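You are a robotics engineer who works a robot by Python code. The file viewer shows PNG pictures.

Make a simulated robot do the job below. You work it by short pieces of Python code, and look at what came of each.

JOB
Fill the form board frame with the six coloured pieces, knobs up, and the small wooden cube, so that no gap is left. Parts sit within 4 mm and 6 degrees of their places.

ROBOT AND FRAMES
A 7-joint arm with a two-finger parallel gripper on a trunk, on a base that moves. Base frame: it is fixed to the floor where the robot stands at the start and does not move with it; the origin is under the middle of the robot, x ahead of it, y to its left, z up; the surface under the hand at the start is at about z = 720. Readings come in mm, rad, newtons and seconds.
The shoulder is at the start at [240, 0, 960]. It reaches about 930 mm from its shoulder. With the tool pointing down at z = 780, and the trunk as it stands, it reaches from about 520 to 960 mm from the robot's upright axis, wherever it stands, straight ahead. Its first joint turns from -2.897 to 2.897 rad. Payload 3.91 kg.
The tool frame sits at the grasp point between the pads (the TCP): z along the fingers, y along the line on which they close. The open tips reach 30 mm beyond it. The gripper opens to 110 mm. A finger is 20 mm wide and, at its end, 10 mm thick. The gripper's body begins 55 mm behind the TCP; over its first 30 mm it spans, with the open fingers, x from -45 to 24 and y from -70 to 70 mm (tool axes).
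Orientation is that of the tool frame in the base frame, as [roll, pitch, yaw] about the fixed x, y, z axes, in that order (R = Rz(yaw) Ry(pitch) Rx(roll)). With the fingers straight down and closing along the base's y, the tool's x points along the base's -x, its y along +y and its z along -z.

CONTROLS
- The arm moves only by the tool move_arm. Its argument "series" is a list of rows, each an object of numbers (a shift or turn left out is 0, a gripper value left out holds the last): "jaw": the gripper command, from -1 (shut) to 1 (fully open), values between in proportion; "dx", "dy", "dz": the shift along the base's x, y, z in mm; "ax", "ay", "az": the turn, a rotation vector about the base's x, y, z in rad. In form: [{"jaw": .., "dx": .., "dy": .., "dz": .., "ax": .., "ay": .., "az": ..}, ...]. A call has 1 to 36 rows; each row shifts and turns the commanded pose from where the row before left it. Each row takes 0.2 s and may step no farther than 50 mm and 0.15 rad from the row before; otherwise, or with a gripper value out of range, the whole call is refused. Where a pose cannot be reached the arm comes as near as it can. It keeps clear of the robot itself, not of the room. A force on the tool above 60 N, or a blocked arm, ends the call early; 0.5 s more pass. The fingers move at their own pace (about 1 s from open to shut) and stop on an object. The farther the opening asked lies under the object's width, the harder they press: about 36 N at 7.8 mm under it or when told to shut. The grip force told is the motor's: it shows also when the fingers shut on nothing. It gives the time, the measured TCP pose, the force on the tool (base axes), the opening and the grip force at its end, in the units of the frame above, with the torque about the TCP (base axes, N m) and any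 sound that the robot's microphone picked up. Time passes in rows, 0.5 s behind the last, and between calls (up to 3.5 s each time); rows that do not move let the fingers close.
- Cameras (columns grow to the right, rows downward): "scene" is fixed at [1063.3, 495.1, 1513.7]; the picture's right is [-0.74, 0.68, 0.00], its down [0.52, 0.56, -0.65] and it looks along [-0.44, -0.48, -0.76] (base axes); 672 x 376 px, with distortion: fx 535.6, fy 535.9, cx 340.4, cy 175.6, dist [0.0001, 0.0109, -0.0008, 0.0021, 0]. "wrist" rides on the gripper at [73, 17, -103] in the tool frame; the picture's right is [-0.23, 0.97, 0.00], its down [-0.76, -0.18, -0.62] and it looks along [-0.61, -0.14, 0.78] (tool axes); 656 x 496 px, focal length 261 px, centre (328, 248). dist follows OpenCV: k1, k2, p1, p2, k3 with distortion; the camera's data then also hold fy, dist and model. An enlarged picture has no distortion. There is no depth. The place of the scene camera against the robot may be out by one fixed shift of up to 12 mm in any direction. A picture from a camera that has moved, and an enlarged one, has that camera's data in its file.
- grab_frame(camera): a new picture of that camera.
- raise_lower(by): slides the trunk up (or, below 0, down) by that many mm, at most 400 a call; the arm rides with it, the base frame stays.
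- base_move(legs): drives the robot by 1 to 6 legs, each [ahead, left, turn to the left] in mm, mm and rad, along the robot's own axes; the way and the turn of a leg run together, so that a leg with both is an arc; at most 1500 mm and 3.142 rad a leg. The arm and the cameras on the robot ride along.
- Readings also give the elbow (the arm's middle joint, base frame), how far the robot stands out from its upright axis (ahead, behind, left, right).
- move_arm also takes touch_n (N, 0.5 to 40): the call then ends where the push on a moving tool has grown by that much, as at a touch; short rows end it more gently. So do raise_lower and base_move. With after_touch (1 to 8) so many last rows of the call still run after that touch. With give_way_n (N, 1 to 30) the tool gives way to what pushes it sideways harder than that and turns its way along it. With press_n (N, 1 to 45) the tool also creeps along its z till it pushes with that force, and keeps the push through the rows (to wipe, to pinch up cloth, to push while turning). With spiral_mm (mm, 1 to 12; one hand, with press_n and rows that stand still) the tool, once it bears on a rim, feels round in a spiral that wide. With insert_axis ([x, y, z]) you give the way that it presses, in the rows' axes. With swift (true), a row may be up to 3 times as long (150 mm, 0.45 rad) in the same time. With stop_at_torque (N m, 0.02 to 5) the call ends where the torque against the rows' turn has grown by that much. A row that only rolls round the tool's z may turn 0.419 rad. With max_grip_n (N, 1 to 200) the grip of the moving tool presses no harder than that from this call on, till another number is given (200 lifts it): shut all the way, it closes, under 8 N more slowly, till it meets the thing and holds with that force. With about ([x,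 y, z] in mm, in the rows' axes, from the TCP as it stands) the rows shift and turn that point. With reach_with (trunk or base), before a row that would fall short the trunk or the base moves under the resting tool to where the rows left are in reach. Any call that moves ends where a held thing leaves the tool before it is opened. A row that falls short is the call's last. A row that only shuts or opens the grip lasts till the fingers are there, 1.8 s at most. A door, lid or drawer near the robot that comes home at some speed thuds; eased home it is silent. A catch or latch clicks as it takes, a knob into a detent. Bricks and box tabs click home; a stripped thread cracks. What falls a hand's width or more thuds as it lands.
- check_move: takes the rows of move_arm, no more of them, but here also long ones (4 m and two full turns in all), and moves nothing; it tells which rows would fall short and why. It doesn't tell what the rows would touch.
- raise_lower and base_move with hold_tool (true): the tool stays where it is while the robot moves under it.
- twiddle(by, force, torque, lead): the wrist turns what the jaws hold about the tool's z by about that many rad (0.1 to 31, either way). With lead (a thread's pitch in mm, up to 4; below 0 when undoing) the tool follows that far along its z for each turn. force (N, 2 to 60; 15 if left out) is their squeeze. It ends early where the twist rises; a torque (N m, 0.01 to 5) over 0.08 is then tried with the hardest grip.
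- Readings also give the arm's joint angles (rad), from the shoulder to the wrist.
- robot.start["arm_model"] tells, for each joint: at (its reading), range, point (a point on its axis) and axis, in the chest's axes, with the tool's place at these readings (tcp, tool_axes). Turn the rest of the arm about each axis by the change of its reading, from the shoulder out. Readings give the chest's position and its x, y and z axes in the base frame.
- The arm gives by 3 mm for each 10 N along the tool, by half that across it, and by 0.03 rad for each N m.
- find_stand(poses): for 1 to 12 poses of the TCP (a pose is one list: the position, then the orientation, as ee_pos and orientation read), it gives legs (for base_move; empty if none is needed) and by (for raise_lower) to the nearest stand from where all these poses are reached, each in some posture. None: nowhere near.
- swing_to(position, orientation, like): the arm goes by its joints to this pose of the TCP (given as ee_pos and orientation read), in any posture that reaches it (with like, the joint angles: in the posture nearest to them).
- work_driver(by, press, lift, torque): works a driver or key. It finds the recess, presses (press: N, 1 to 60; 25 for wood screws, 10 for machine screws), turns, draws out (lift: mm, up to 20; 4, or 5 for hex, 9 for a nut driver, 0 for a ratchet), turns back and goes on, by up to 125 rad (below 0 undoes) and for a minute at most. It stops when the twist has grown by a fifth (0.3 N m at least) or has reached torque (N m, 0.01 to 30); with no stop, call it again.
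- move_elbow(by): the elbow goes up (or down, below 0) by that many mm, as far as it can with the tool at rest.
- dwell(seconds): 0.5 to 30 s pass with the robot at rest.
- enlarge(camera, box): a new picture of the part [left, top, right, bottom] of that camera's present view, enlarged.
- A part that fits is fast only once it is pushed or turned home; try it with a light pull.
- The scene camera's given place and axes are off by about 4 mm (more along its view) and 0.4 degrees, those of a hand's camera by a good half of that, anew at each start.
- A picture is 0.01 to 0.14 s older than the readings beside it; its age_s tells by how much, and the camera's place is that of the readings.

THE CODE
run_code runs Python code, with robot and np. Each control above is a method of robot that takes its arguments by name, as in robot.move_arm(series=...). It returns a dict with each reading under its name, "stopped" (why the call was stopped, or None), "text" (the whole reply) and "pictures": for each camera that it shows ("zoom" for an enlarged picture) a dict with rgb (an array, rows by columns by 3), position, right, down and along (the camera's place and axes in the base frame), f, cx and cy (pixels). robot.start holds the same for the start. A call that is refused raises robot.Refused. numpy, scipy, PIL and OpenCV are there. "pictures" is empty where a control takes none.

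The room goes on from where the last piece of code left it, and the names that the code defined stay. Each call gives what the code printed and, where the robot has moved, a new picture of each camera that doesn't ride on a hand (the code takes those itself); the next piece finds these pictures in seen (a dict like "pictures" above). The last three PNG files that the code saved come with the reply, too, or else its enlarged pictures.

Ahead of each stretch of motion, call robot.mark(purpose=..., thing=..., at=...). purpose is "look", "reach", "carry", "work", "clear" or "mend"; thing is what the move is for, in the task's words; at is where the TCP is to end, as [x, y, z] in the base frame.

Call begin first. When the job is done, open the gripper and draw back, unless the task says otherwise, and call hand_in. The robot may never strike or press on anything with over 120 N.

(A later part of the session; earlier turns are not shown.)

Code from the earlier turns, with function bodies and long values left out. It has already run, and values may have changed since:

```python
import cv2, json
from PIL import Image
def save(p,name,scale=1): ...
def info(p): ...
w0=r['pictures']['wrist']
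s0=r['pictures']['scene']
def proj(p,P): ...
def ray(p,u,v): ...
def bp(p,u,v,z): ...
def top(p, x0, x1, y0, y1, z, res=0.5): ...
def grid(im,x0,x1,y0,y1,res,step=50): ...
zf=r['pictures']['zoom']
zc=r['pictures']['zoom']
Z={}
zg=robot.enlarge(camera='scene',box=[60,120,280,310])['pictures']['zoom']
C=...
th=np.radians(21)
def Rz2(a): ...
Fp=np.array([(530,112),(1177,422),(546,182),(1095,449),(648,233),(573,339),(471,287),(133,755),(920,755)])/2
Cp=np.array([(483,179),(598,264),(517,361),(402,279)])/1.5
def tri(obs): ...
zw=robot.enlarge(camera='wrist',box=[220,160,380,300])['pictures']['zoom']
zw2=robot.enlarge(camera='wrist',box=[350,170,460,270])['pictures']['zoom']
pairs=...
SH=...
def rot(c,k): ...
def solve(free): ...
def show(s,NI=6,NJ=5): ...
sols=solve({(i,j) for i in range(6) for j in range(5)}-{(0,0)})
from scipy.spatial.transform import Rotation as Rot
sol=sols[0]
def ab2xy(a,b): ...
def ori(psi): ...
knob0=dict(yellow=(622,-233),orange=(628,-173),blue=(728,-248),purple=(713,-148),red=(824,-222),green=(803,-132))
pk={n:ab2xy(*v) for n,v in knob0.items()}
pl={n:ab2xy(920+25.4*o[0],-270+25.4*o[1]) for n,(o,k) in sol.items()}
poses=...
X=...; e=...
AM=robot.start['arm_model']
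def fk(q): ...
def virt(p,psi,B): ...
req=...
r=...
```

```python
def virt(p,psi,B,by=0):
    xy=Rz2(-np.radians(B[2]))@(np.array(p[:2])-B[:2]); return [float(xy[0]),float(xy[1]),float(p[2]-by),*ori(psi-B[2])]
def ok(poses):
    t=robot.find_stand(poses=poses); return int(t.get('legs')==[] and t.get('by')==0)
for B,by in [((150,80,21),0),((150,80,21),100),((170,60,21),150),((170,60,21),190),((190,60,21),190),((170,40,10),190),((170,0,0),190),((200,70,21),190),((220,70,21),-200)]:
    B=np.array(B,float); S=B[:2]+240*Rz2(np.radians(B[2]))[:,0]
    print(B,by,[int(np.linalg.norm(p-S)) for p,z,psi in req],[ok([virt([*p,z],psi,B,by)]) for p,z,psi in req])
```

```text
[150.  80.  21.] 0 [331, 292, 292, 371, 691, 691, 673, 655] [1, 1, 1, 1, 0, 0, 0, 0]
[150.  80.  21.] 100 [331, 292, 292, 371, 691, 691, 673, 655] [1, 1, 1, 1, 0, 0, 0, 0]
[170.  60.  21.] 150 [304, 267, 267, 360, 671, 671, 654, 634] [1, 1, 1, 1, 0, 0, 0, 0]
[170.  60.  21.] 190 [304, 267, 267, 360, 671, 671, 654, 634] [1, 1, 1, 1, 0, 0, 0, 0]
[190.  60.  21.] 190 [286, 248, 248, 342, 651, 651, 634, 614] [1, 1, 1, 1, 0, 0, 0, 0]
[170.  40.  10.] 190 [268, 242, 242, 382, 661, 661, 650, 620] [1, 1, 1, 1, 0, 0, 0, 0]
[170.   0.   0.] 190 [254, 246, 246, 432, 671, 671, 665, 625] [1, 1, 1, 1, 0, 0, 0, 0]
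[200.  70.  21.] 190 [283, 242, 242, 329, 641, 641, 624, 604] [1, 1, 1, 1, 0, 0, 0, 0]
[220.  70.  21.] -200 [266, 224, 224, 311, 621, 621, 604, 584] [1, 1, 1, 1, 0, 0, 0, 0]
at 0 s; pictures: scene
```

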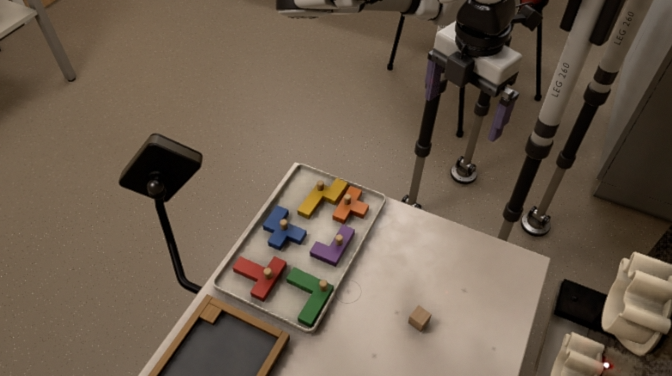

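```python
P0=np.array(robot.start['ee_pos'])
def chk(pts,p0=None,psi0=0):
    p=P0 if p0 is None else p0; rows=[]; ps=psi0
    for x,y,z,psi in pts:
        rows.append(dict(dx=float(x-p[0]),dy=float(y-p[1]),dz=float(z-p[2]),az=float(np.radians(psi-ps)))); p=np.array([x,y,z]); ps=psi
    return robot.check_move(series=rows)['text']
for x in [820,860,900,930,950]:
    print(x,chk([(x,0,767,0)]), ok([[x,0,767,*ori(0)]]))
for x in [540,520,500]:
    print(x,chk([(x,0,767,0)]))
for x in [520,490,460]:
    print('low',x,chk([(x,0,767-150,0)]))
```

```text
820 every row is in reach 1
860 every row is in reach 0
900 every row is in reach 0
930 every row is in reach 0
950 every row is in reach 0
540 every row is in reach
520 every row is in reach
500 would fall short: row 1 (row 1: joint 4 at its end (1 is at the shoulder); short by 59.0 mm and 0.0 rad; the last pose is in reach with the trunk moved by -100.0 mm; with reach_with the robot looks for a place from which the rows are in reach)
low 520 every row is in reach
low 490 would fall short: row 1 (row 1: joint 4 at its end (1 is at the shoulder); short by 161.0 mm and 0.0 rad; another posture of the arm reaches the last pose; with reach_with the robot looks for a place from which the rows are in reach)
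low 460 would fall short: row 1 (row 1: joint 4 at its end (1 is at the shoulder); short by 210.0 mm and 0.0 rad; the last pose is in reach with the trunk moved by 50.0 mm; with reach_with the robot looks for a place from which the rows are in reach)
at 0 s; pictures: scene
```

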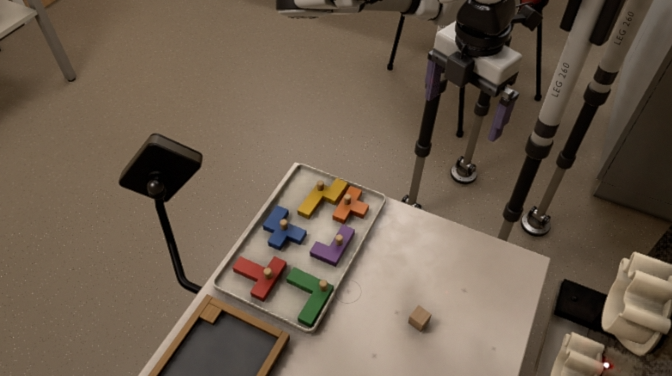

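```python
ST={'r':robot.start}
def Rof(o): return Rot.from_euler('xyz',o)
def Rpsi(psi): return Rot.from_euler('xyz',ori(psi))
def pos(): return np.array(ST['r']['ee_pos'],float)
def curR(): return Rof(ST['r']['orientation'])
def psi_of(R):
    M=R.as_matrix(); return np.degrees(np.arctan2(-M[1,0],-M[0,0]))
def rep(r):
    ST['r']=r
    tilt=(Rof(r['orientation'])*Rpsi(psi_of(Rof(r['orientation']))).inv()).as_rotvec()
    print('t',r['time_s'],'pos',r['ee_pos'],'psi %.2f'%psi_of(Rof(r['orientation'])),'tilt',np.round(np.degrees(tilt[:2]),2),'F',r['contact_force'],'T',r['wrist_torque'],'gap',r['finger_gap'],'grip',r['gripper_force'],'elbow',r['elbow'],'q',r['joint angles'],'stopped',r['stopped'])
    extra=[l for l in r['text'].split('\n') if l.split(':')[0] not in ('time_s','ee_pos','orientation','contact_force','wrist_torque','finger_gap','gripper_force','joint angles','elbow','trunk travel left (down, up)','robot x, y, heading','stands out','chest position','chest axes')]
    if extra: print('  ',extra)
    return r
def jaw(mm): return float(np.clip(mm/55-1,-1,1))
def ease(n):
    t=np.linspace(0,1,n+1); return t*t*(3-2*t)
def line_rows(d,dpsi=0,n=None,j=None):
    d=np.array(d,float)
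    if n is None: n=int(max(2,np.ceil(1.5*np.linalg.norm(d)/45),np.ceil(1.5*abs(np.radians(dpsi))/0.145)))
    rows=[]
    for s in np.diff(ease(n)):
        row=dict(dx=float(d[0]*s),dy=float(d[1]*s),dz=float(d[2]*s),az=float(np.radians(dpsi)*s))
        if j is not None: row['jaw']=j
        rows.append(row)
    return rows
PICS=[]
def wpic(tag,box=None):
    r=robot.grab_frame(camera='wrist') if box is None else robot.enlarge(camera='wrist',box=[int(b) for b in box])
    p=r['pictures']['wrist' if box is None else 'zoom']; p['tag']=tag; p['ee']=pos(); p['R']=curR(); PICS.append(p); return p
tgt=np.array([790,163,975.])
rows=line_rows(tgt-pos(),21)
print(robot.check_move(series=rows)['text'])
robot.mark(purpose='reach',thing='green piece',at=[797,165,767])
r=rep(robot.move_arm(series=rows))
w1=wpic('look1'); save(w1,'w1.png',2); print(info(w1))
```

```text
every row is in reach
t 2.3 pos [792.8, 160.2, 974.6] psi 20.78 tilt [-0.08  0.46] F [0.6, -0.4, -0.1] T [0.01, -0.03, -0.01] gap 110.0 grip 0.0 elbow [570.3, -101.0, 1066.0] q [0.394, 1.848, -1.328, 1.293, -1.354, 1.876, -2.538] stopped None
   ["joints allow a turn about the tool's z of: [5.585, -0.349]"]
{'position': array([ 721. ,  149.8, 1078.4]), 'right': array([-1.339e-01,  9.910e-01,  9.000e-04]), 'down': array([0.7799, 0.1048, 0.6171]), 'along': array([ 0.6115,  0.0834, -0.7869]), 'f': 260.8, 'cx': 328.0, 'cy': 248.0, 'age_s': 0.026, 'tag': 'look1', 'ee': array([792.8, 160.2, 974.6]), 'R': Rotation.from_matrix(array([[-0.93495043, -0.35468714, -0.00804467],
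                            [-0.35468815,  0.93498369, -0.00134846],
                            [ 0.00799991,  0.0015926 , -0.99996673]]))}
at 2 s; pictures: scene, w1.png
```

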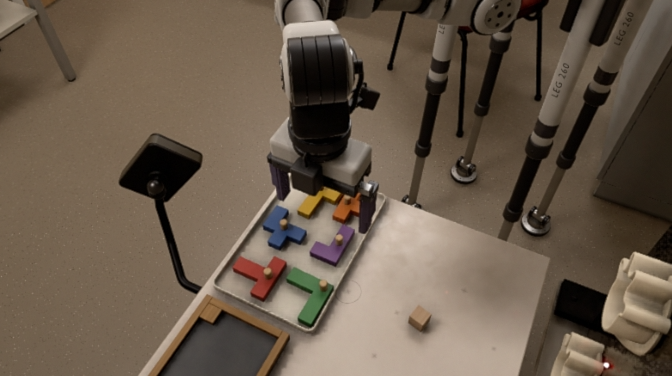

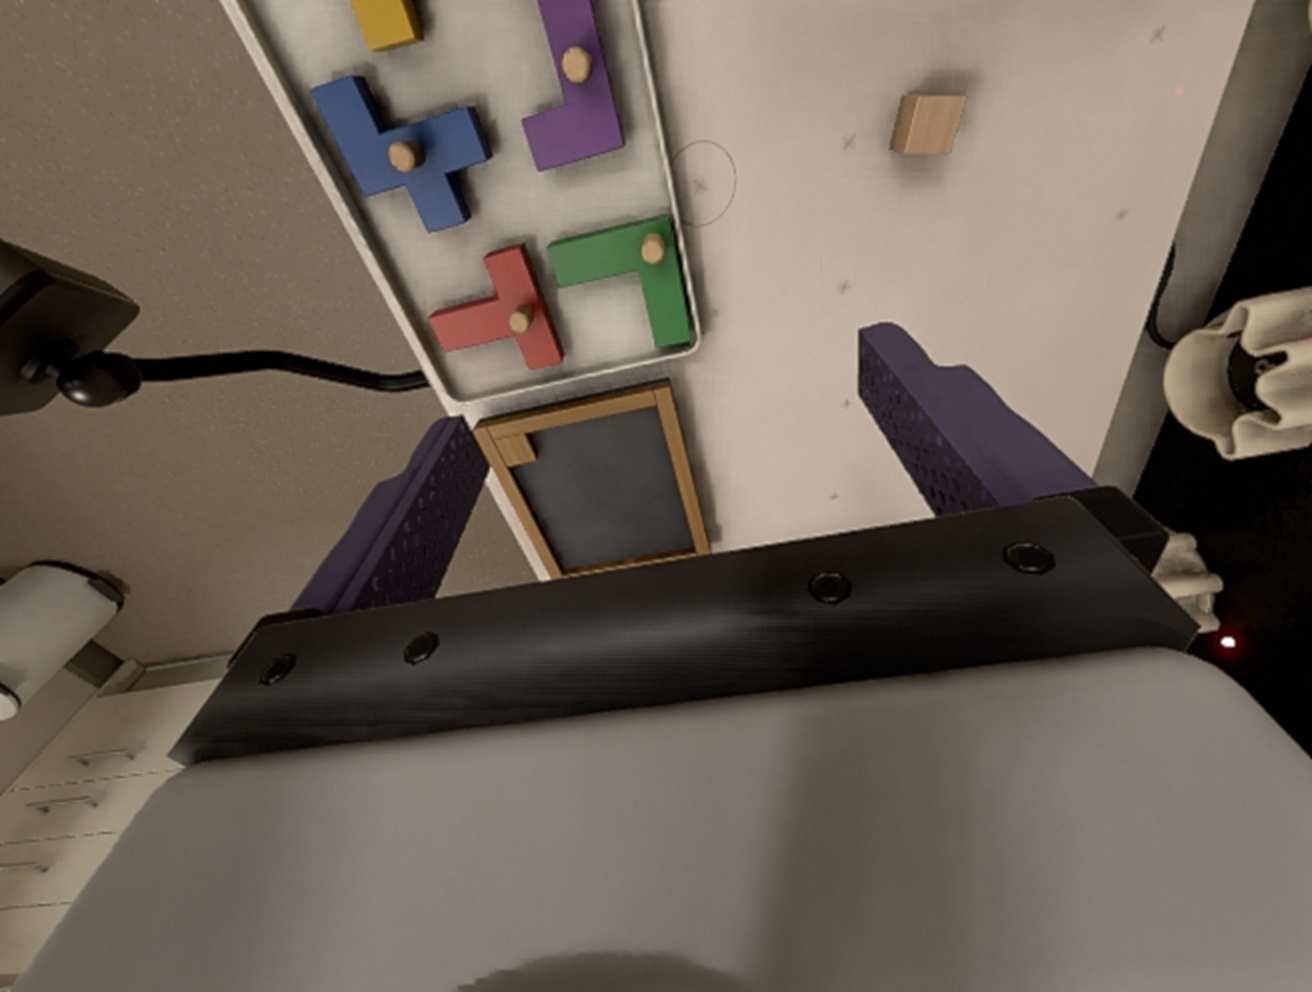

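```python
print('ball',tri([(zg,614/2,270/2),(w1,98/2,378/2)]))
print('bend',tri([(zg,728/2,640/2),(w1,385/2,382/2)]))
zgw=wpic('goose',[0,100,230,270]); save(zgw,'a.png',2)
zfr=wpic('frame1',[225,180,372,292]); save(zfr,'b.png',2)
L1={}
for n in ['green','red','blue','purple','cube']:
    u,v=proj(w1,[*pk[n],735])[0]; 
    if n=='green': u,v=312,140
    if n=='red': u,v=250,152
    v=max(v,50)
    L1[n]=wpic('look1_'+n,[u-62,v-47,u+62,v+47])
Image.fromarray(np.vstack([np.hstack([L1['green']['rgb'],L1['red']['rgb']]),np.hstack([L1['blue']['rgb'],L1['cube']['rgb']])])).save('c.png')
```

```text
ball (array([ 901.7251392 , -160.86833717,  787.67959409]), [np.float64(2.022278068527528), np.float64(2.022278068527534)])
bend (array([947.45858877, -48.67840149, 665.73595331]), [np.float64(4.42527152049691), np.float64(4.425271520496908)])
at 2 s; pictures: a.png, b.png, c.png
```

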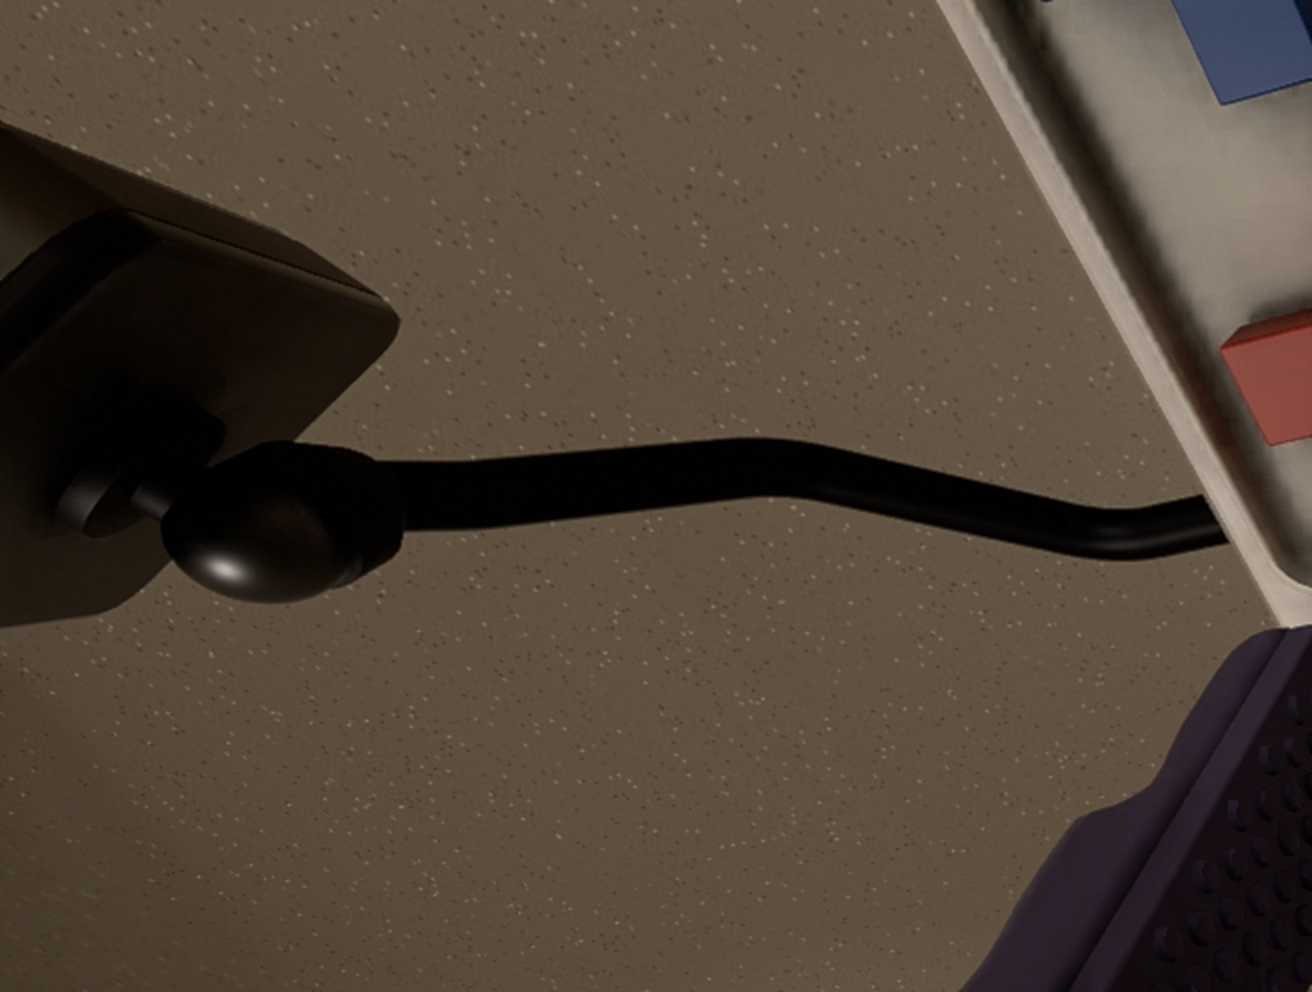

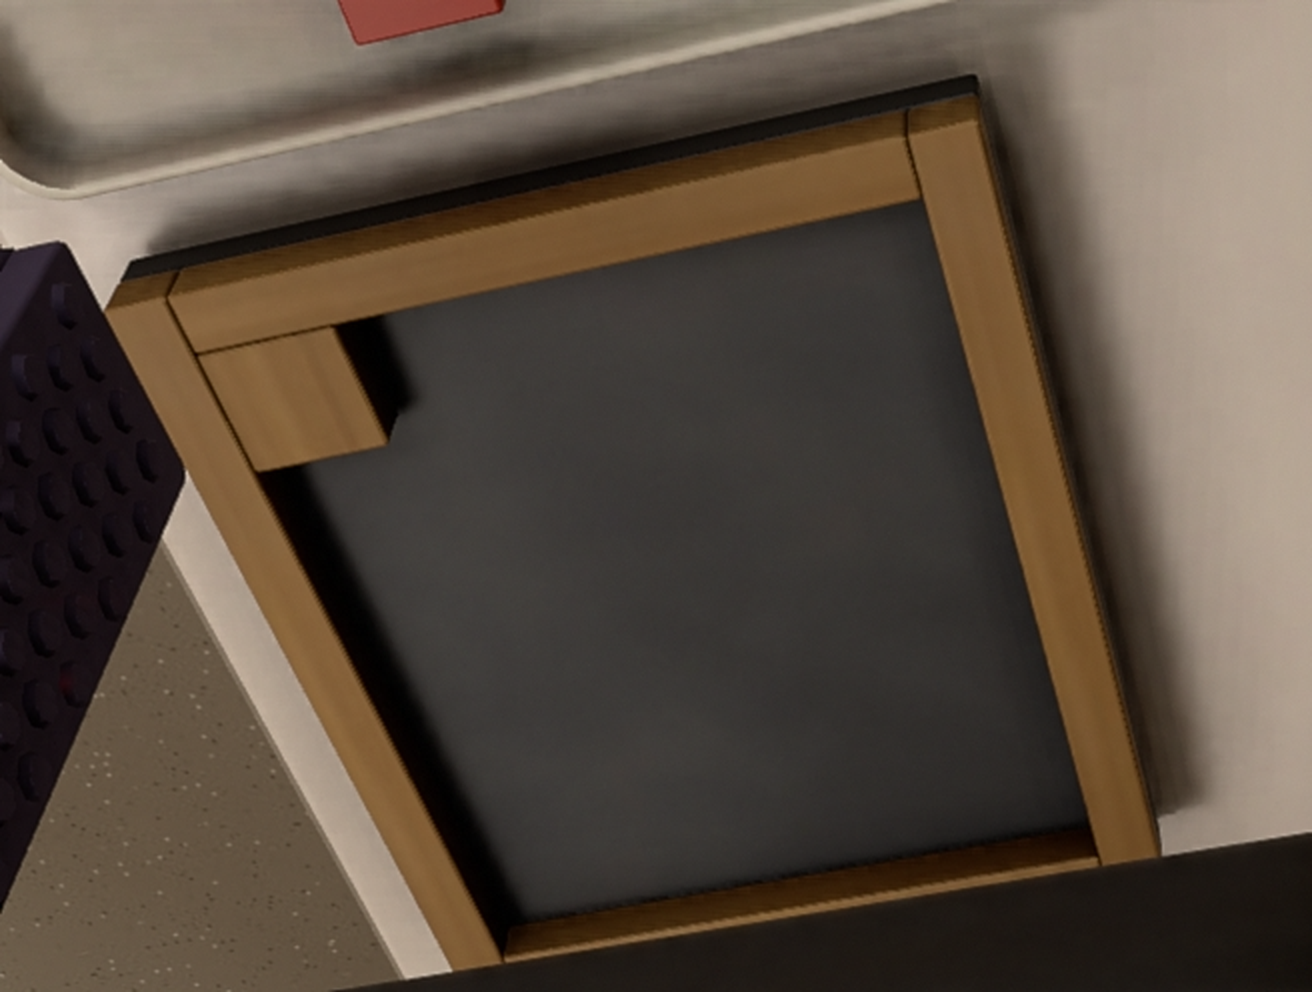

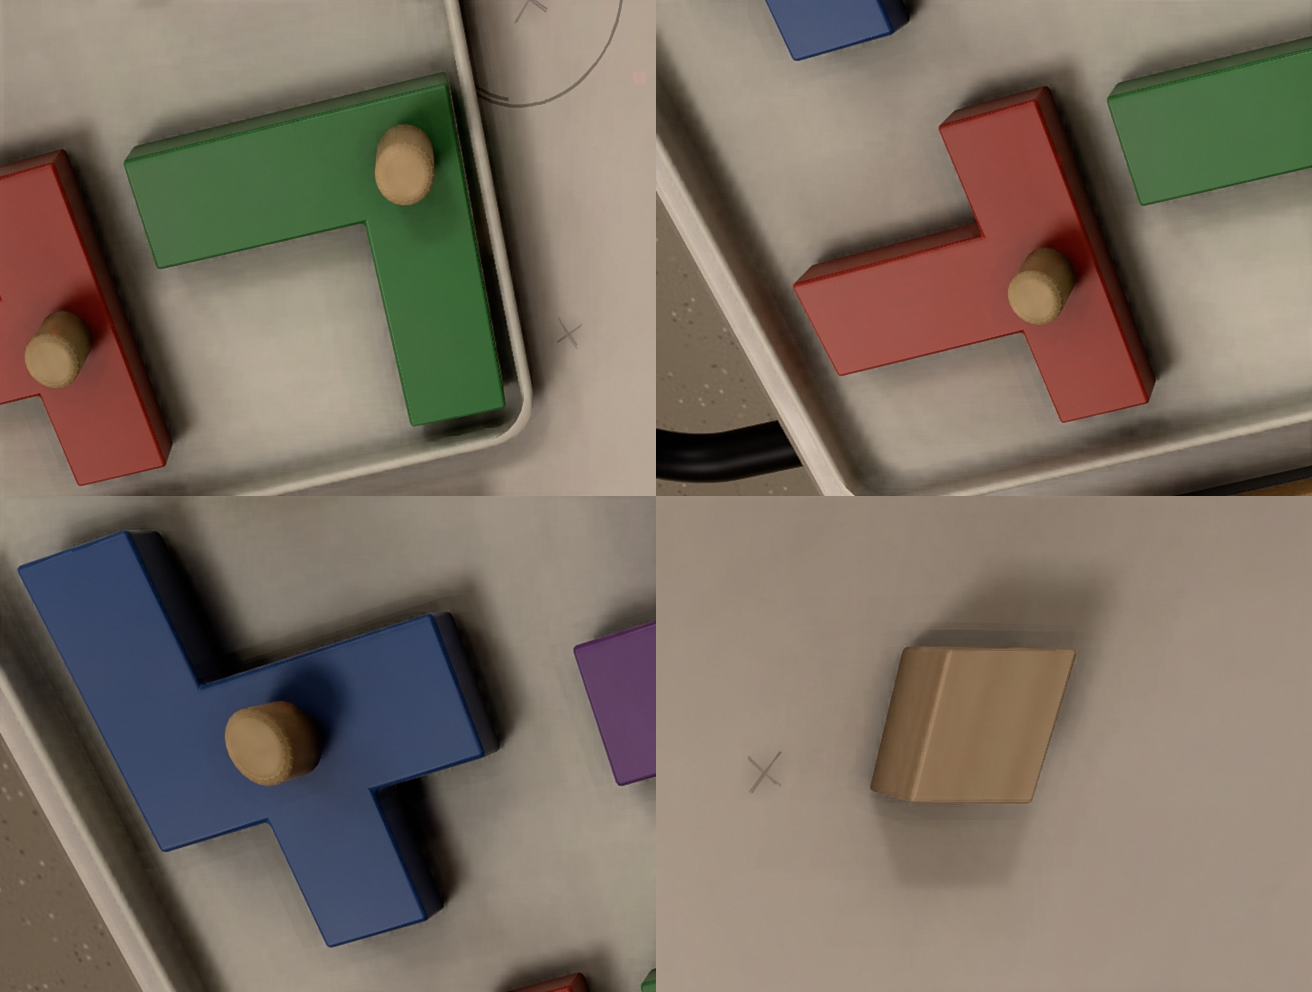

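```python
print(ST['r']['text'])
rr=robot.grab_frame(camera='wrist'); print(rr['text'])
from scipy.optimize import least_squares
from scipy.ndimage import map_coordinates, gaussian_filter1d
def outline(cells):
    E={}
    cs=set(cells)
    for a,b in cs:
        for (da,db),(p,q) in {(0,-1):((a-.5,b-.5),(a+.5,b-.5)),(1,0):((a+.5,b-.5),(a+.5,b+.5)),(0,1):((a+.5,b+.5),(a-.5,b+.5)),(-1,0):((a-.5,b+.5),(a-.5,b-.5))}.items():
            if (a+da,b+db) not in cs: E[p]=q
    p0=min(E); V=[p0]; p=E[p0]
    while p!=p0: V.append(p); p=E[p]
    V=np.array(V); d1=V-np.roll(V,1,0); d2=np.roll(V,-1,0)-V
    k=np.abs(d1[:,0]*d2[:,1]-d1[:,1]*d2[:,0])>0
    inw=np.c_[-d1[:,1],d1[:,0]]+np.c_[-d2[:,1],d2[:,0]]
    return V[k],inw[k]      # ccw, inward offsets
OUT={n:outline(c) for n,c in SH.items()}
FRV,FRI=outline({(i,j) for i in range(6) for j in range(5)}-{(0,0)})
G=dict(pitch=25.4,inset=0.6,cinset=0.6,finset=-0.6,wall=12.,zt=735.,zf=735.,zc=741.)
def poly(n,G):
    if n=='frame': return FRV*G['pitch']+FRI*G['finset']
    if n=='fout':
        V=np.array([(-.5,-.5),(5.5,-.5),(5.5,4.5),(-.5,4.5)]); return V*G['pitch']+np.array([(1,1),(-1,1),(-1,-1),(1,-1)])*(G['finset']-G['wall'])
    V,I=OUT[n]; return V*G['pitch']+I*(G['cinset'] if n=='cube' else G['inset'])
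def place(V,x,y,t,z): return np.c_[V@Rz2(np.radians(t)).T+[x,y],np.full(len(V),z)]
def corr(p,c,w=None):
    M=np.c_[p['right'],p['down'],p['along']]
    U,_,Vt=np.linalg.svd(M); M=U@Vt
    M2=M@Rot.from_rotvec(np.radians(c[3:6])).as_matrix(); P=p['position']+M@np.array(c[:3])
    if w is not None:
        M2=Rot.from_rotvec(np.radians(w[3:6])).as_matrix()@M2; P=P+w[:3]
    q=dict(p); q.update(position=P,right=M2[:,0],down=M2[:,1],along=M2[:,2]); return q
# corner-based first fit
obs=[]  # (pic,cam,obj,u,v)
for n,c in C.items(): obs+=[(Z[n],'s',n,u,v) for u,v in c]
for n,a,b in pairs: obs.append((zw,'w',n,b[0]/2,b[1]/2))
obs+=[(zc,'s','cube',u,v) for u,v in Cp]+[(zw2,'w','cube',u/1.5,v/1.5) for u,v in [(611,380),(728,349),(741,437),(628,468)]]
obs+=[(zf,'s','frame',u,v) for u,v in Fp[3:7]]+[(zf,'s','fout',u,v) for u,v in Fp[:2]]
obs+=[(zfr,'w','frame',u/2,v/2) for u,v in [(919,198),(333,325),(388,442),(258,472),(503,961),(1098,855)]]+[(zfr,'w','fout',u/2,v/2) for u,v in [(105,313),(979,119)]]
obs+=[(L1['green'],'w','green',u,v) for u,v in [(124,161),(446,84),(504,405),(412,426),(366,222),(158,268)]]
obs+=[(L1['red'],'w','red',u-656,v) for u,v in [(939,127),(1036,101),(1149,402),(1062,422),(1024,331),(840,376),(794,285),(983,236)]]
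obs+=[(L1['blue'],'w','blue',u,v-496) for u,v in [(18,568),(126,532),(199,688),(431,615),(484,754),(371,789),(425,919),(329,947),(269,820),(163,852)]]
obs+=[(L1['cube'],'w','cube',u-656,v-496) for u,v in [(951,649),(1076,650),(1032,802),(913,801)]]
POSE={n:np.array([*pk[n],21.]) for n in pk}; POSE['cube']=np.array([720,303,7.]); POSE['frame']=np.array([*ab2xy(920,-270),21.])
names=list(POSE); gk=list(G)
def zof(n,G): return G['zf'] if n in('frame','fout') else G['zc'] if n=='cube' else G['zt']
def unpack(x): return x[:6],x[6:12],dict(zip(gk,x[12:12+len(gk)])),{n:x[12+len(gk)+3*i:15+len(gk)+3*i] for i,n in enumerate(names)}
x0=np.r_[np.zeros(12),[G[k] for k in gk],np.concatenate([POSE[n] for n in names])]
def verts(n,G,PO): return place(poly(n,G),*PO['frame' if n=='fout' else n],zof(n,G))
idx=[int(np.argmin(np.linalg.norm(proj(p,verts(n,G,POSE))-[u,v],axis=1))) for p,c,n,u,v in obs]
def res(x):
    cs,cw,g,PO=unpack(x); R=[]
    for (p,c,n,u,v),i in zip(obs,idx):
        q=corr(p,cs if c=='s' else cw); X=verts(n,g,PO)[i]; d=(X-q['position'])@q['along']
        R+=list((proj(q,X)[0]-[u,v])*d/q['f']/0.3)
    return np.r_[R,cs[:3]/8,cs[3:]/.4,cw[:3]/2,cw[3:]/.25]
s=least_squares(res,x0,loss='soft_l1'); cs,cw,G,POSE=unpack(s.x)
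print('rms',np.sqrt(np.mean(s.fun[:-12]**2))*.3); print(cs.round(2),cw.round(2),{k:round(v,2) for k,v in G.items()}); print({n:v.round(1) for n,v in POSE.items()})
print(np.sqrt(np.diag(np.linalg.inv(s.jac.T@s.jac))).round(2))
```

```text
time_s: 2.3
ee_pos: [792.8, 160.2, 974.6]
orientation: [3.14, -0.008, -2.779]
contact_force: [0.6, -0.4, -0.1]
wrist_torque: [0.01, -0.03, -0.01]
finger_gap: 110.0
gripper_force: 0.0
joint angles: [0.394, 1.848, -1.328, 1.293, -1.354, 1.876, -2.538]
elbow: [570.3, -101.0, 1066.0]
joints allow a turn about the tool's z of: [5.585, -0.349]
trunk travel left (down, up): [-475.0, 207.0]
robot x, y, heading: [6.0, -1.8, -0.003]
stands out: [844.0, 340.0, 340.0, 340.0]
chest position: [140.0, -1.0, 959.0]
chest axes: [[1.0, 0.0, 0.0], [0.0, 1.0, 0.0], [0.0, 0.0, 1.0]]
taken
rms 0.26788038879867354
[-3.23 -3.24  3.02  0.19  0.02  0.01] [ 0.44  0.44  0.34  0.16 -0.1   0.02] {'pitch': np.float64(25.49), 'inset': np.float64(0.67), 'cinset': np.float64(0.62), 'finset': np.float64(-0.48), 'wall': np.float64(11.52), 'zt': np.float64(737.96), 'zf': np.float64(739.23), 'zc': np.float64(744.07)}
{'yellow': array([661.5,  -1.3,  18.6]), 'orange': array([646.5,  56.4,  21.1]), 'blue': array([766.8,  22.5,  21.3]), 'purple': array([717.2, 111.4,  21.4]), 'red': array([846.7,  81.1,  21.3]), 'green': array([794.7, 158.2,  19.9]), 'cube': array([717.1, 297.1,   7.1]), 'frame': array([954.2,  72.3,  21.3])}
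[2.63 2.47 2.08 0.11 0.16 0.12 2.02 1.82 1.87 0.07 0.12 0.13 0.09 0.05
 0.08 0.17 0.17 2.29 2.31 2.32 2.01 2.61 0.22 1.88 2.44 0.27 1.95 2.54
 0.18 1.76 2.26 0.27 1.86 2.37 0.18 1.67 2.12 0.19 1.34 1.72 0.36 1.99
 2.45 0.15]
at 2 s; pictures: none, as the robot has not moved
```

```python
tipR=wpic('tipR',[400,140,510,223]); tipL=wpic('tipL',[170,185,280,268])
Image.fromarray(np.hstack([tipL['rgb'],tipR['rgb']])).save('a.png')
robot.mark(purpose='reach',thing='green piece',at=[795,158,769])
r=rep(robot.base_move(legs=[[176,22,float(np.radians(28))]],hold_tool=True)); print(r['text'])
w2=wpic('look2'); save(w2,'w2.png',1.5)
```

```text
t 6.8 pos [792.5, 156.9, 975.6] psi 20.55 tilt [-0.09 -0.03] F [-0.8, 0.5, -0.4] T [0.01, -0.01, -0.02] gap 110.0 grip 0.1 elbow [598.4, -103.1, 1026.2] q [1.473, 1.702, -1.066, 1.922, -1.251, 1.988, -2.466] stopped None
time_s: 6.8
ee_pos: [792.5, 156.9, 975.6]
orientation: [-3.14, 0.0, -2.783]
contact_force: [-0.8, 0.5, -0.4]
wrist_torque: [0.01, -0.01, -0.02]
finger_gap: 110.0
gripper_force: 0.1
joint angles: [1.473, 1.702, -1.066, 1.922, -1.251, 1.988, -2.466]
elbow: [598.4, -103.1, 1026.2]
trunk travel left (down, up): [-475.0, 208.0]
robot x, y, heading: [166.2, 63.4, 0.49]
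stands out: [650.0, 340.0, 340.0, 417.0]
chest position: [289.6, 128.7, 960.7]
chest axes: [[0.8855, 0.4647, 0.0002], [-0.4647, 0.8855, 0.0], [-0.0001, -0.0001, 1.0]]
at 7 s; pictures: scene, a.png, w2.png
```

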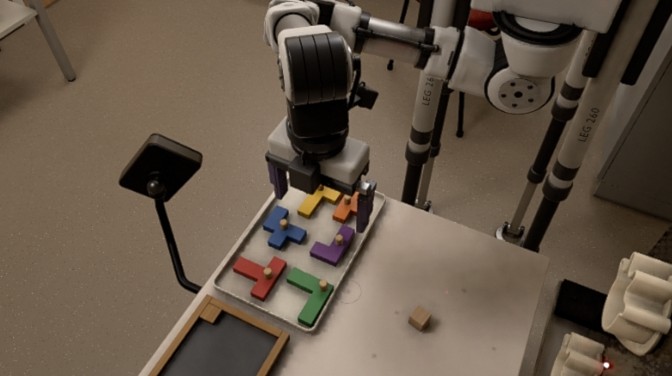

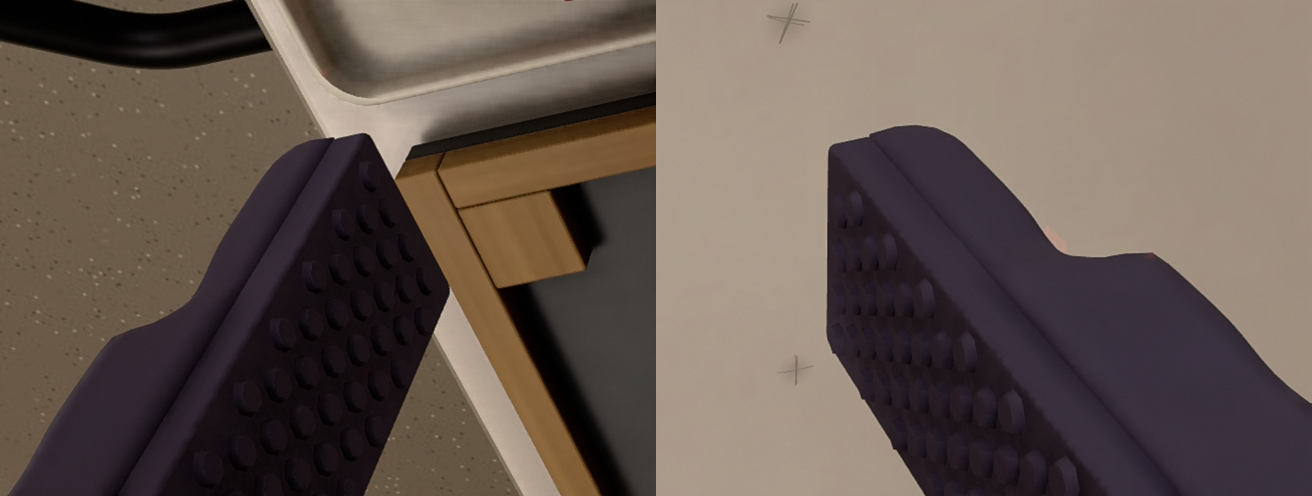

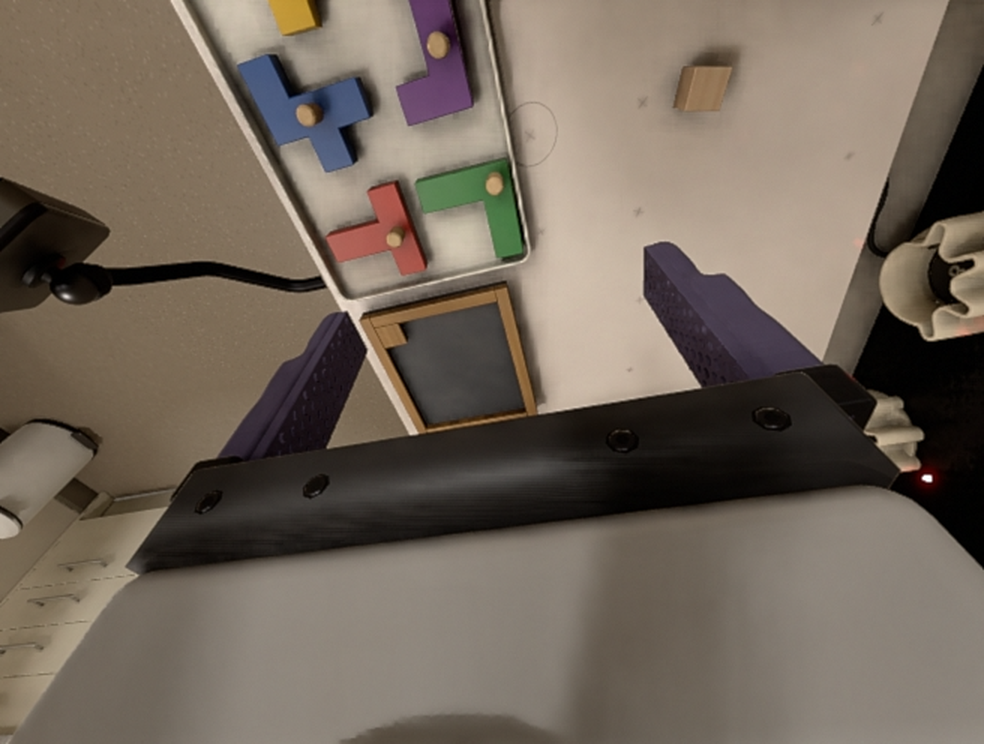

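```python
def totool(p,c=np.zeros(6)):
    q=corr(p,c); Ri=p['R'].inv(); q.update(position=Ri.apply(q['position']-p['ee']),right=Ri.apply(q['right']),down=Ri.apply(q['down']),along=Ri.apply(q['along'])); return q
for c in (np.zeros(6),cw):
    print([bp(totool(p,c),u,v,30).round(1).tolist() for p,u,v in [(tipL,370,131),(tipL,450,290),(tipR,173,146),(tipR,172,335)]])
print(totool(tipL)['position'])
def cellxy(i,j): 
    f=POSE['frame']; return f[:2]+Rz2(np.radians(f[2]))@np.array([i,j])*G['pitch']
plan=dict(green=(21,21),blue=(21,-159),purple=(-180,0),red=(0,-90),yellow=(-69,-249),orange=(-249,-69),cube=(-83,-69))
for n,(a,b) in plan.items():
    p=POSE[n][:2]; q=cellxy(*sol[n][0])
    print(n,chk([(*p,830,a/2),(*p,830,a),(*p,769,a),(*p,815,a),(*((p+q)/2),815,(a+b)/2),(*q,815,b),(*q,769,b)],pos(),20.55))
```

```text
[[10.5, -55.3, 30.0], [-8.9, -55.6, 30.0], [10.4, 55.8, 30.0], [-8.3, 55.9, 30.0]]
[[10.4, -55.0, 30.0], [-8.9, -55.4, 30.0], [10.2, 55.9, 30.0], [-8.5, 55.9, 30.0]]
[  71.64858916   15.90801841 -103.20491569]
green every row is in reach
blue every row is in reach
purple every row is in reach
red every row is in reach
yellow would fall short: row 1, 2, 3, 4, 5 (row 1: the arm would meet the robot's body; short by 46.0 mm and 0.175 rad; another posture of the arm reaches the last pose; with reach_with the robot looks for a place from which the rows are in reach)
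orange would fall short: row 1, 2, 3, 4 (row 1: the arm would meet the robot's body; short by 35.0 mm and 0.384 rad; another posture of the arm reaches the last pose; with reach_with the robot looks for a place from which the rows are in reach)
cube every row is in reach
at 7 s; pictures: scene
```

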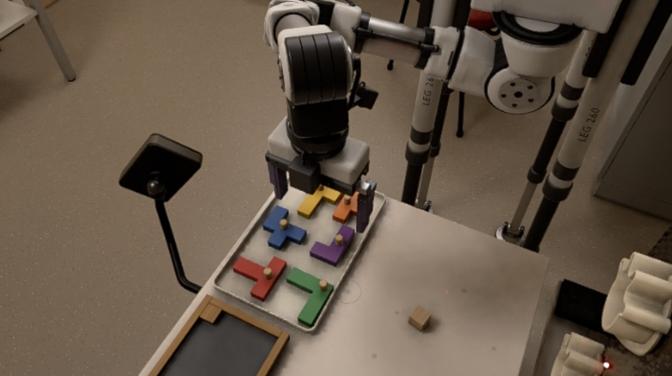

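```python
for n in ['yellow','orange']:
    p=POSE[n][:2]
    for ps in [21,-69,-159,-249]:
        print(n,ps,chk([(1000,150,815,-69),(*((p+[1000,150])/2),815,(ps-69)/2),(*p,815,ps),(*p,769,ps)],pos(),20.55)[:260])
for y in [0,60,120]:
    out=[]
    for x in [660,680,700,720,740]:
        out.append(int('every' in chk([(900,120,815,-69),(x,y,800,-69),(x,y,769,-69)],pos(),20.55)))
    print(y,out)
```

```text
yellow 21 would fall short: row 3, 4 (row 3: the arm would meet the robot's body; short by 52.0 mm and 0.227 rad; another posture of the arm reaches the last pose; with reach_with the robot looks for a place from which the rows are in reach)
yellow -69 would fall short: row 3, 4 (row 3: the arm would meet the robot's body; short by 58.0 mm and 0.0 rad; another posture of the arm reaches the last pose; with reach_with the robot looks for a place from which the rows are in reach)
yellow -159 would fall short: row 3, 4 (row 3: the arm would meet the robot's body; short by 61.0 mm and 0.262 rad; the last pose is in reach with the trunk moved by -50.0 mm; with reach_with the robot looks for a place from which the rows are in reach)
yellow -249 would fall short: row 3, 4 (row 3: the arm would meet the robot's body; short by 60.0 mm and 0.524 rad; another posture of the arm reaches the last pose; with reach_with the robot looks for a place from which the rows are in reach)
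orange 21 would fall short: row 3, 4 (row 3: the arm would meet the robot's body; short by 20.0 mm and 0.087 rad; another posture of the arm reaches the last pose; with reach_with the robot looks for a place from which the rows are in reach)
orange -69 would fall short: row 3, 4 (row 3: the arm would meet the robot's body; short by 24.0 mm and 0.0 rad; another posture of the arm reaches the last pose; with reach_with the robot looks for a place from which the rows are in reach)
orange -159 would fall short: row 3, 4 (row 3: the arm would meet the robot's body; short by 29.0 mm and 0.122 rad; another posture of the arm reaches the last pose; with reach_with the robot looks for a place from which the rows are in reach)
orange -249 would fall short: row 3, 4 (row 3: the arm would meet the robot's body; short by 39.0 mm and 0.332 rad; another posture of the arm reaches the last pose; with reach_with the robot looks for a place from which the rows are in reach)
0 [0, 0, 0, 1, 1]
60 [0, 1, 1, 1, 1]
120 [1, 1, 1, 1, 1]
at 7 s; pictures: scene
```

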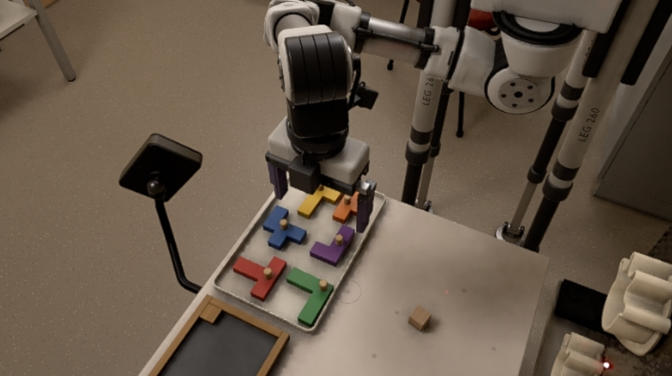

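```python
HUE=dict(yellow=(38,55),orange=(12,30),blue=(200,232),purple=(262,300),red=(350,372),green=(105,145),frame=(22,42),fout=(22,42),cube=(20,42))
def colok(n,rgb):
    h,s_,v=cv2.cvtColor(np.float32(rgb/255.).reshape(1,1,3),cv2.COLOR_RGB2HSV)[0,0]
    lo,hi=HUE[n]; smin=0.3 if n not in('frame','fout') else 0.42
    if n=='purple': smin=0.25
    return (lo<=h<=hi or lo<=h+360<=hi) and s_>smin and v>(0.2 if n in('purple','blue','green') else 0.25)
def find_edges(q,n,V,win=1.5,step=2.0,margin=1.5,mask=None):
    # V: 3D ccw vertices of the top face; returns (edge index,u,v,strength)
    im=q['rgb'].astype(np.float32); H,W=im.shape[:2]; out=[]
    sgn=-1 if n=='frame' else 1
    for e in range(len(V)):
        A,B=V[e],V[(e+1)%len(V)]; L=np.linalg.norm(B-A); t=(B-A)/L; nin=np.cross([0,0,1],t)*sgn
        for s_ in np.arange(margin,L-margin+1e-6,step):
            X=A+t*s_; d=(X-q['position'])@q['along']
            if d<20: continue
            uv,ut,un=proj(q,[X,X+t*.5,X+nin*.5]); tt=ut-uv; tt/=np.linalg.norm(tt); nn=np.array([-tt[1],tt[0]])
            if nn@(un-uv)<0: nn=-nn
            ppm=q['f']/d; w=max(3,int(win*ppm)); ex=max(3,int(0.9*ppm))
            k=np.arange(-w-ex,w+ex+.01,.5); a=np.arange(-2,3)*max(1,ppm*0.3)
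            pts=uv+k[:,None,None]*nn+a[None,:,None]*tt
            if pts[...,0].min()<1 or pts[...,1].min()<1 or pts[...,0].max()>W-2 or pts[...,1].max()>H-2: continue
            if mask is not None and mask[pts[::4,2,1].astype(int),pts[::4,2,0].astype(int)].any(): continue
            pr=np.stack([map_coordinates(im[...,c],[pts[...,1]-.5,pts[...,0]-.5],order=1).mean(1) for c in range(3)],1)
            g=np.linalg.norm(gaussian_filter1d(np.sqrt(pr+4),2.0,axis=0,order=1),axis=1)
            ok_=np.abs(k)<=w; gw=g*ok_*np.exp(-.5*(k/(w*1.0))**2); i=int(np.argmax(gw))
            while 0<i<len(g)-1 and g[i+1]>g[i]: i+=1
            while 0<i<len(g)-1 and g[i-1]>g[i]: i-=1
            if i<=0 or i>=len(g)-1 or abs(k[i])>w or g[i]<0.08: continue
            j=min(len(k)-1,i+2*ex)
            if not colok(n,pr[j]): continue
            off=.5*(g[i-1]-g[i+1])/(g[i-1]-2*g[i]+g[i+1]); m=uv+nn*(k[i]+.5*off)
            facing=(-nin)@(q['position']-X)/np.linalg.norm(q['position']-X)
            out.append((e,m[0],m[1],g[i],facing))
    return np.array(out).reshape(-1,5)
def edge_res(q,V,E):
    # signed distance (mm, across the line of sight) of measured rays from the model edges
    if len(E)==0: return np.zeros(0)
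    e=E[:,0].astype(int); A=V[e]-q['position']; B=V[(e+1)%len(V)]-q['position']
    N=np.cross(A,B); N/=np.linalg.norm(N,axis=1)[:,None]
    D=q['along']+((E[:,1]-q['cx'])/q['f'])[:,None]*q['right']+((E[:,2]-q['cy'])/q['f'])[:,None]*q['down']; D/=np.linalg.norm(D,axis=1)[:,None]
    return (N*D).sum(1)*np.linalg.norm((A+B)/2,axis=1)
def draw(q,Vs,Es=(),sc=1):
    im=cv2.resize(q['rgb'],None,fx=sc,fy=sc,interpolation=cv2.INTER_CUBIC)
    for V in Vs:
        if ((V-q['position'])@q['along']).min()<10: continue
        uv=proj(q,V)*sc-.5; cv2.polylines(im,[np.int32(uv*16)],True,(0,255,255),1,cv2.LINE_AA,4)
    for E in Es:
        for e,u,v,g,f in E: cv2.circle(im,(int((u*sc-.5)*16),int((v*sc-.5)*16)),24,(255,255,255) if f<0 else (255,0,255),-1,cv2.LINE_AA,4)
    return im
ims=[]
for p,c,n in [(L1['green'],cw,'green'),(L1['blue'],cw,'blue'),(zfr,cw,'frame'),(L1['cube'],cw,'cube')]:
    q=corr(p,c); V=verts(n,G,POSE); E=find_edges(q,n,V); r_=edge_res(q,V,E); print(n,len(E),[ (int(e),round(float(np.median(r_[E[:,0]==e])),2),round(float(E[E[:,0]==e,4].mean()),1)) for e in np.unique(E[:,0])]); ims.append(draw(q,[V],[E]))
Image.fromarray(np.vstack([np.hstack(ims[:2]),np.hstack(ims[2:])])).save('a.png')
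```

```text
green 127 [(0, 0.36, -0.2), (1, 0.35, -0.2), (2, 0.3, -0.1), (3, 0.2, -0.4), (4, 0.46, 0.0), (5, -0.37, 0.2)]
blue 141 [(0, 0.2, -0.5), (1, 0.29, -0.0), (2, 0.2, -0.4), (3, 0.42, -0.1), (4, -0.45, 0.3), (5, 0.49, -0.0), (6, -0.28, 0.3), (7, 0.28, -0.0), (8, -0.38, 0.4), (9, 0.39, -0.1)]
frame 276 [(0, 0.05, 0.3), (1, 0.2, -0.5), (2, 0.04, 0.4), (3, -0.16, 0.7), (4, 0.1, -0.1), (5, 0.01, -0.4)]
cube 44 [(0, 0.61, 0.4), (1, 0.32, -0.1), (2, -0.29, -0.4), (3, 0.23, 0.0)]
at 7 s; pictures: a.png
```

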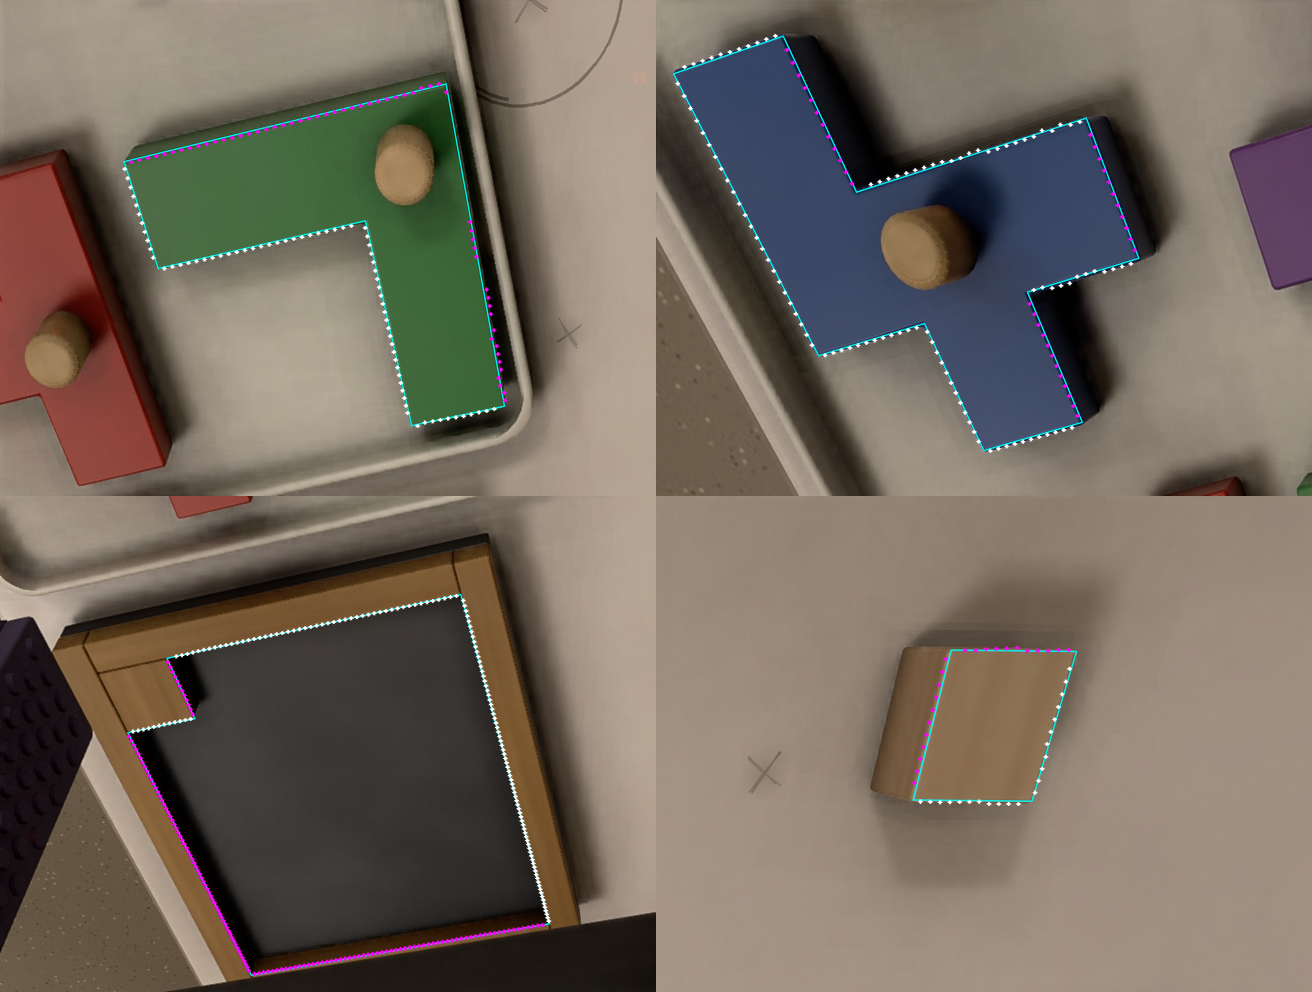

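```python
def tilt_fix():
    R=curR(); return (Rpsi(psi_of(R))*R.inv()).as_rotvec()
def zoomat(tag,X,half=62,c=None):
    p=PICS[-1]
    # the camera rides with the tool: predict where X is in the full picture
    Tt=totool(w2); Xt=curR().inv().apply(np.array(X,float)-pos()); u,v=proj(Tt,Xt)[0]
    hv=half*496/656; u=np.clip(u,half,656-half); v=np.clip(v,hv,496-hv)
    return wpic(tag,[u-half,v-hv,u+half,v+hv])
VIEWS=[]   # each: dict(pics, objs={name:state key})
fr2=wpic('frame2',[228,180,375,292]); gr2=wpic('green2',[170,30,370,181])
robot.mark(purpose='reach',thing='green piece',at=[795,158,771])
tgt=np.array([*POSE['green'][:2],802])
r=rep(robot.move_arm(series=line_rows(tgt-pos(),0,j=jaw(34)))); print('err',pos()-tgt)
w3=wpic('hov_green'); g3=zoomat('hov_green',[*POSE['green'][:2],738],140)
q=corr(g3,cw); V=verts('green',G,POSE); Image.fromarray(draw(q,[V,verts('red',G,POSE)],[find_edges(q,'green',V)],2)).save('a.png'); save(w3,'b.png',1.5)
```

```text
t 8.4 pos [794.5, 157.2, 803.0] psi 20.55 tilt [-0.21  0.29] F [0.2, 1.0, -0.5] T [-0.02, 0.0, -0.07] gap 33.9 grip 0.1 elbow [572.6, -126.4, 986.6] q [1.574, 1.648, -1.484, 2.098, -1.459, 1.613, -2.489] stopped None
   ["joints allow a turn about the tool's z of: [4.538, -0.524]"]
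err [-0.23933853 -1.04631207  1.        ]
at 8 s; pictures: scene, a.png, b.png
```

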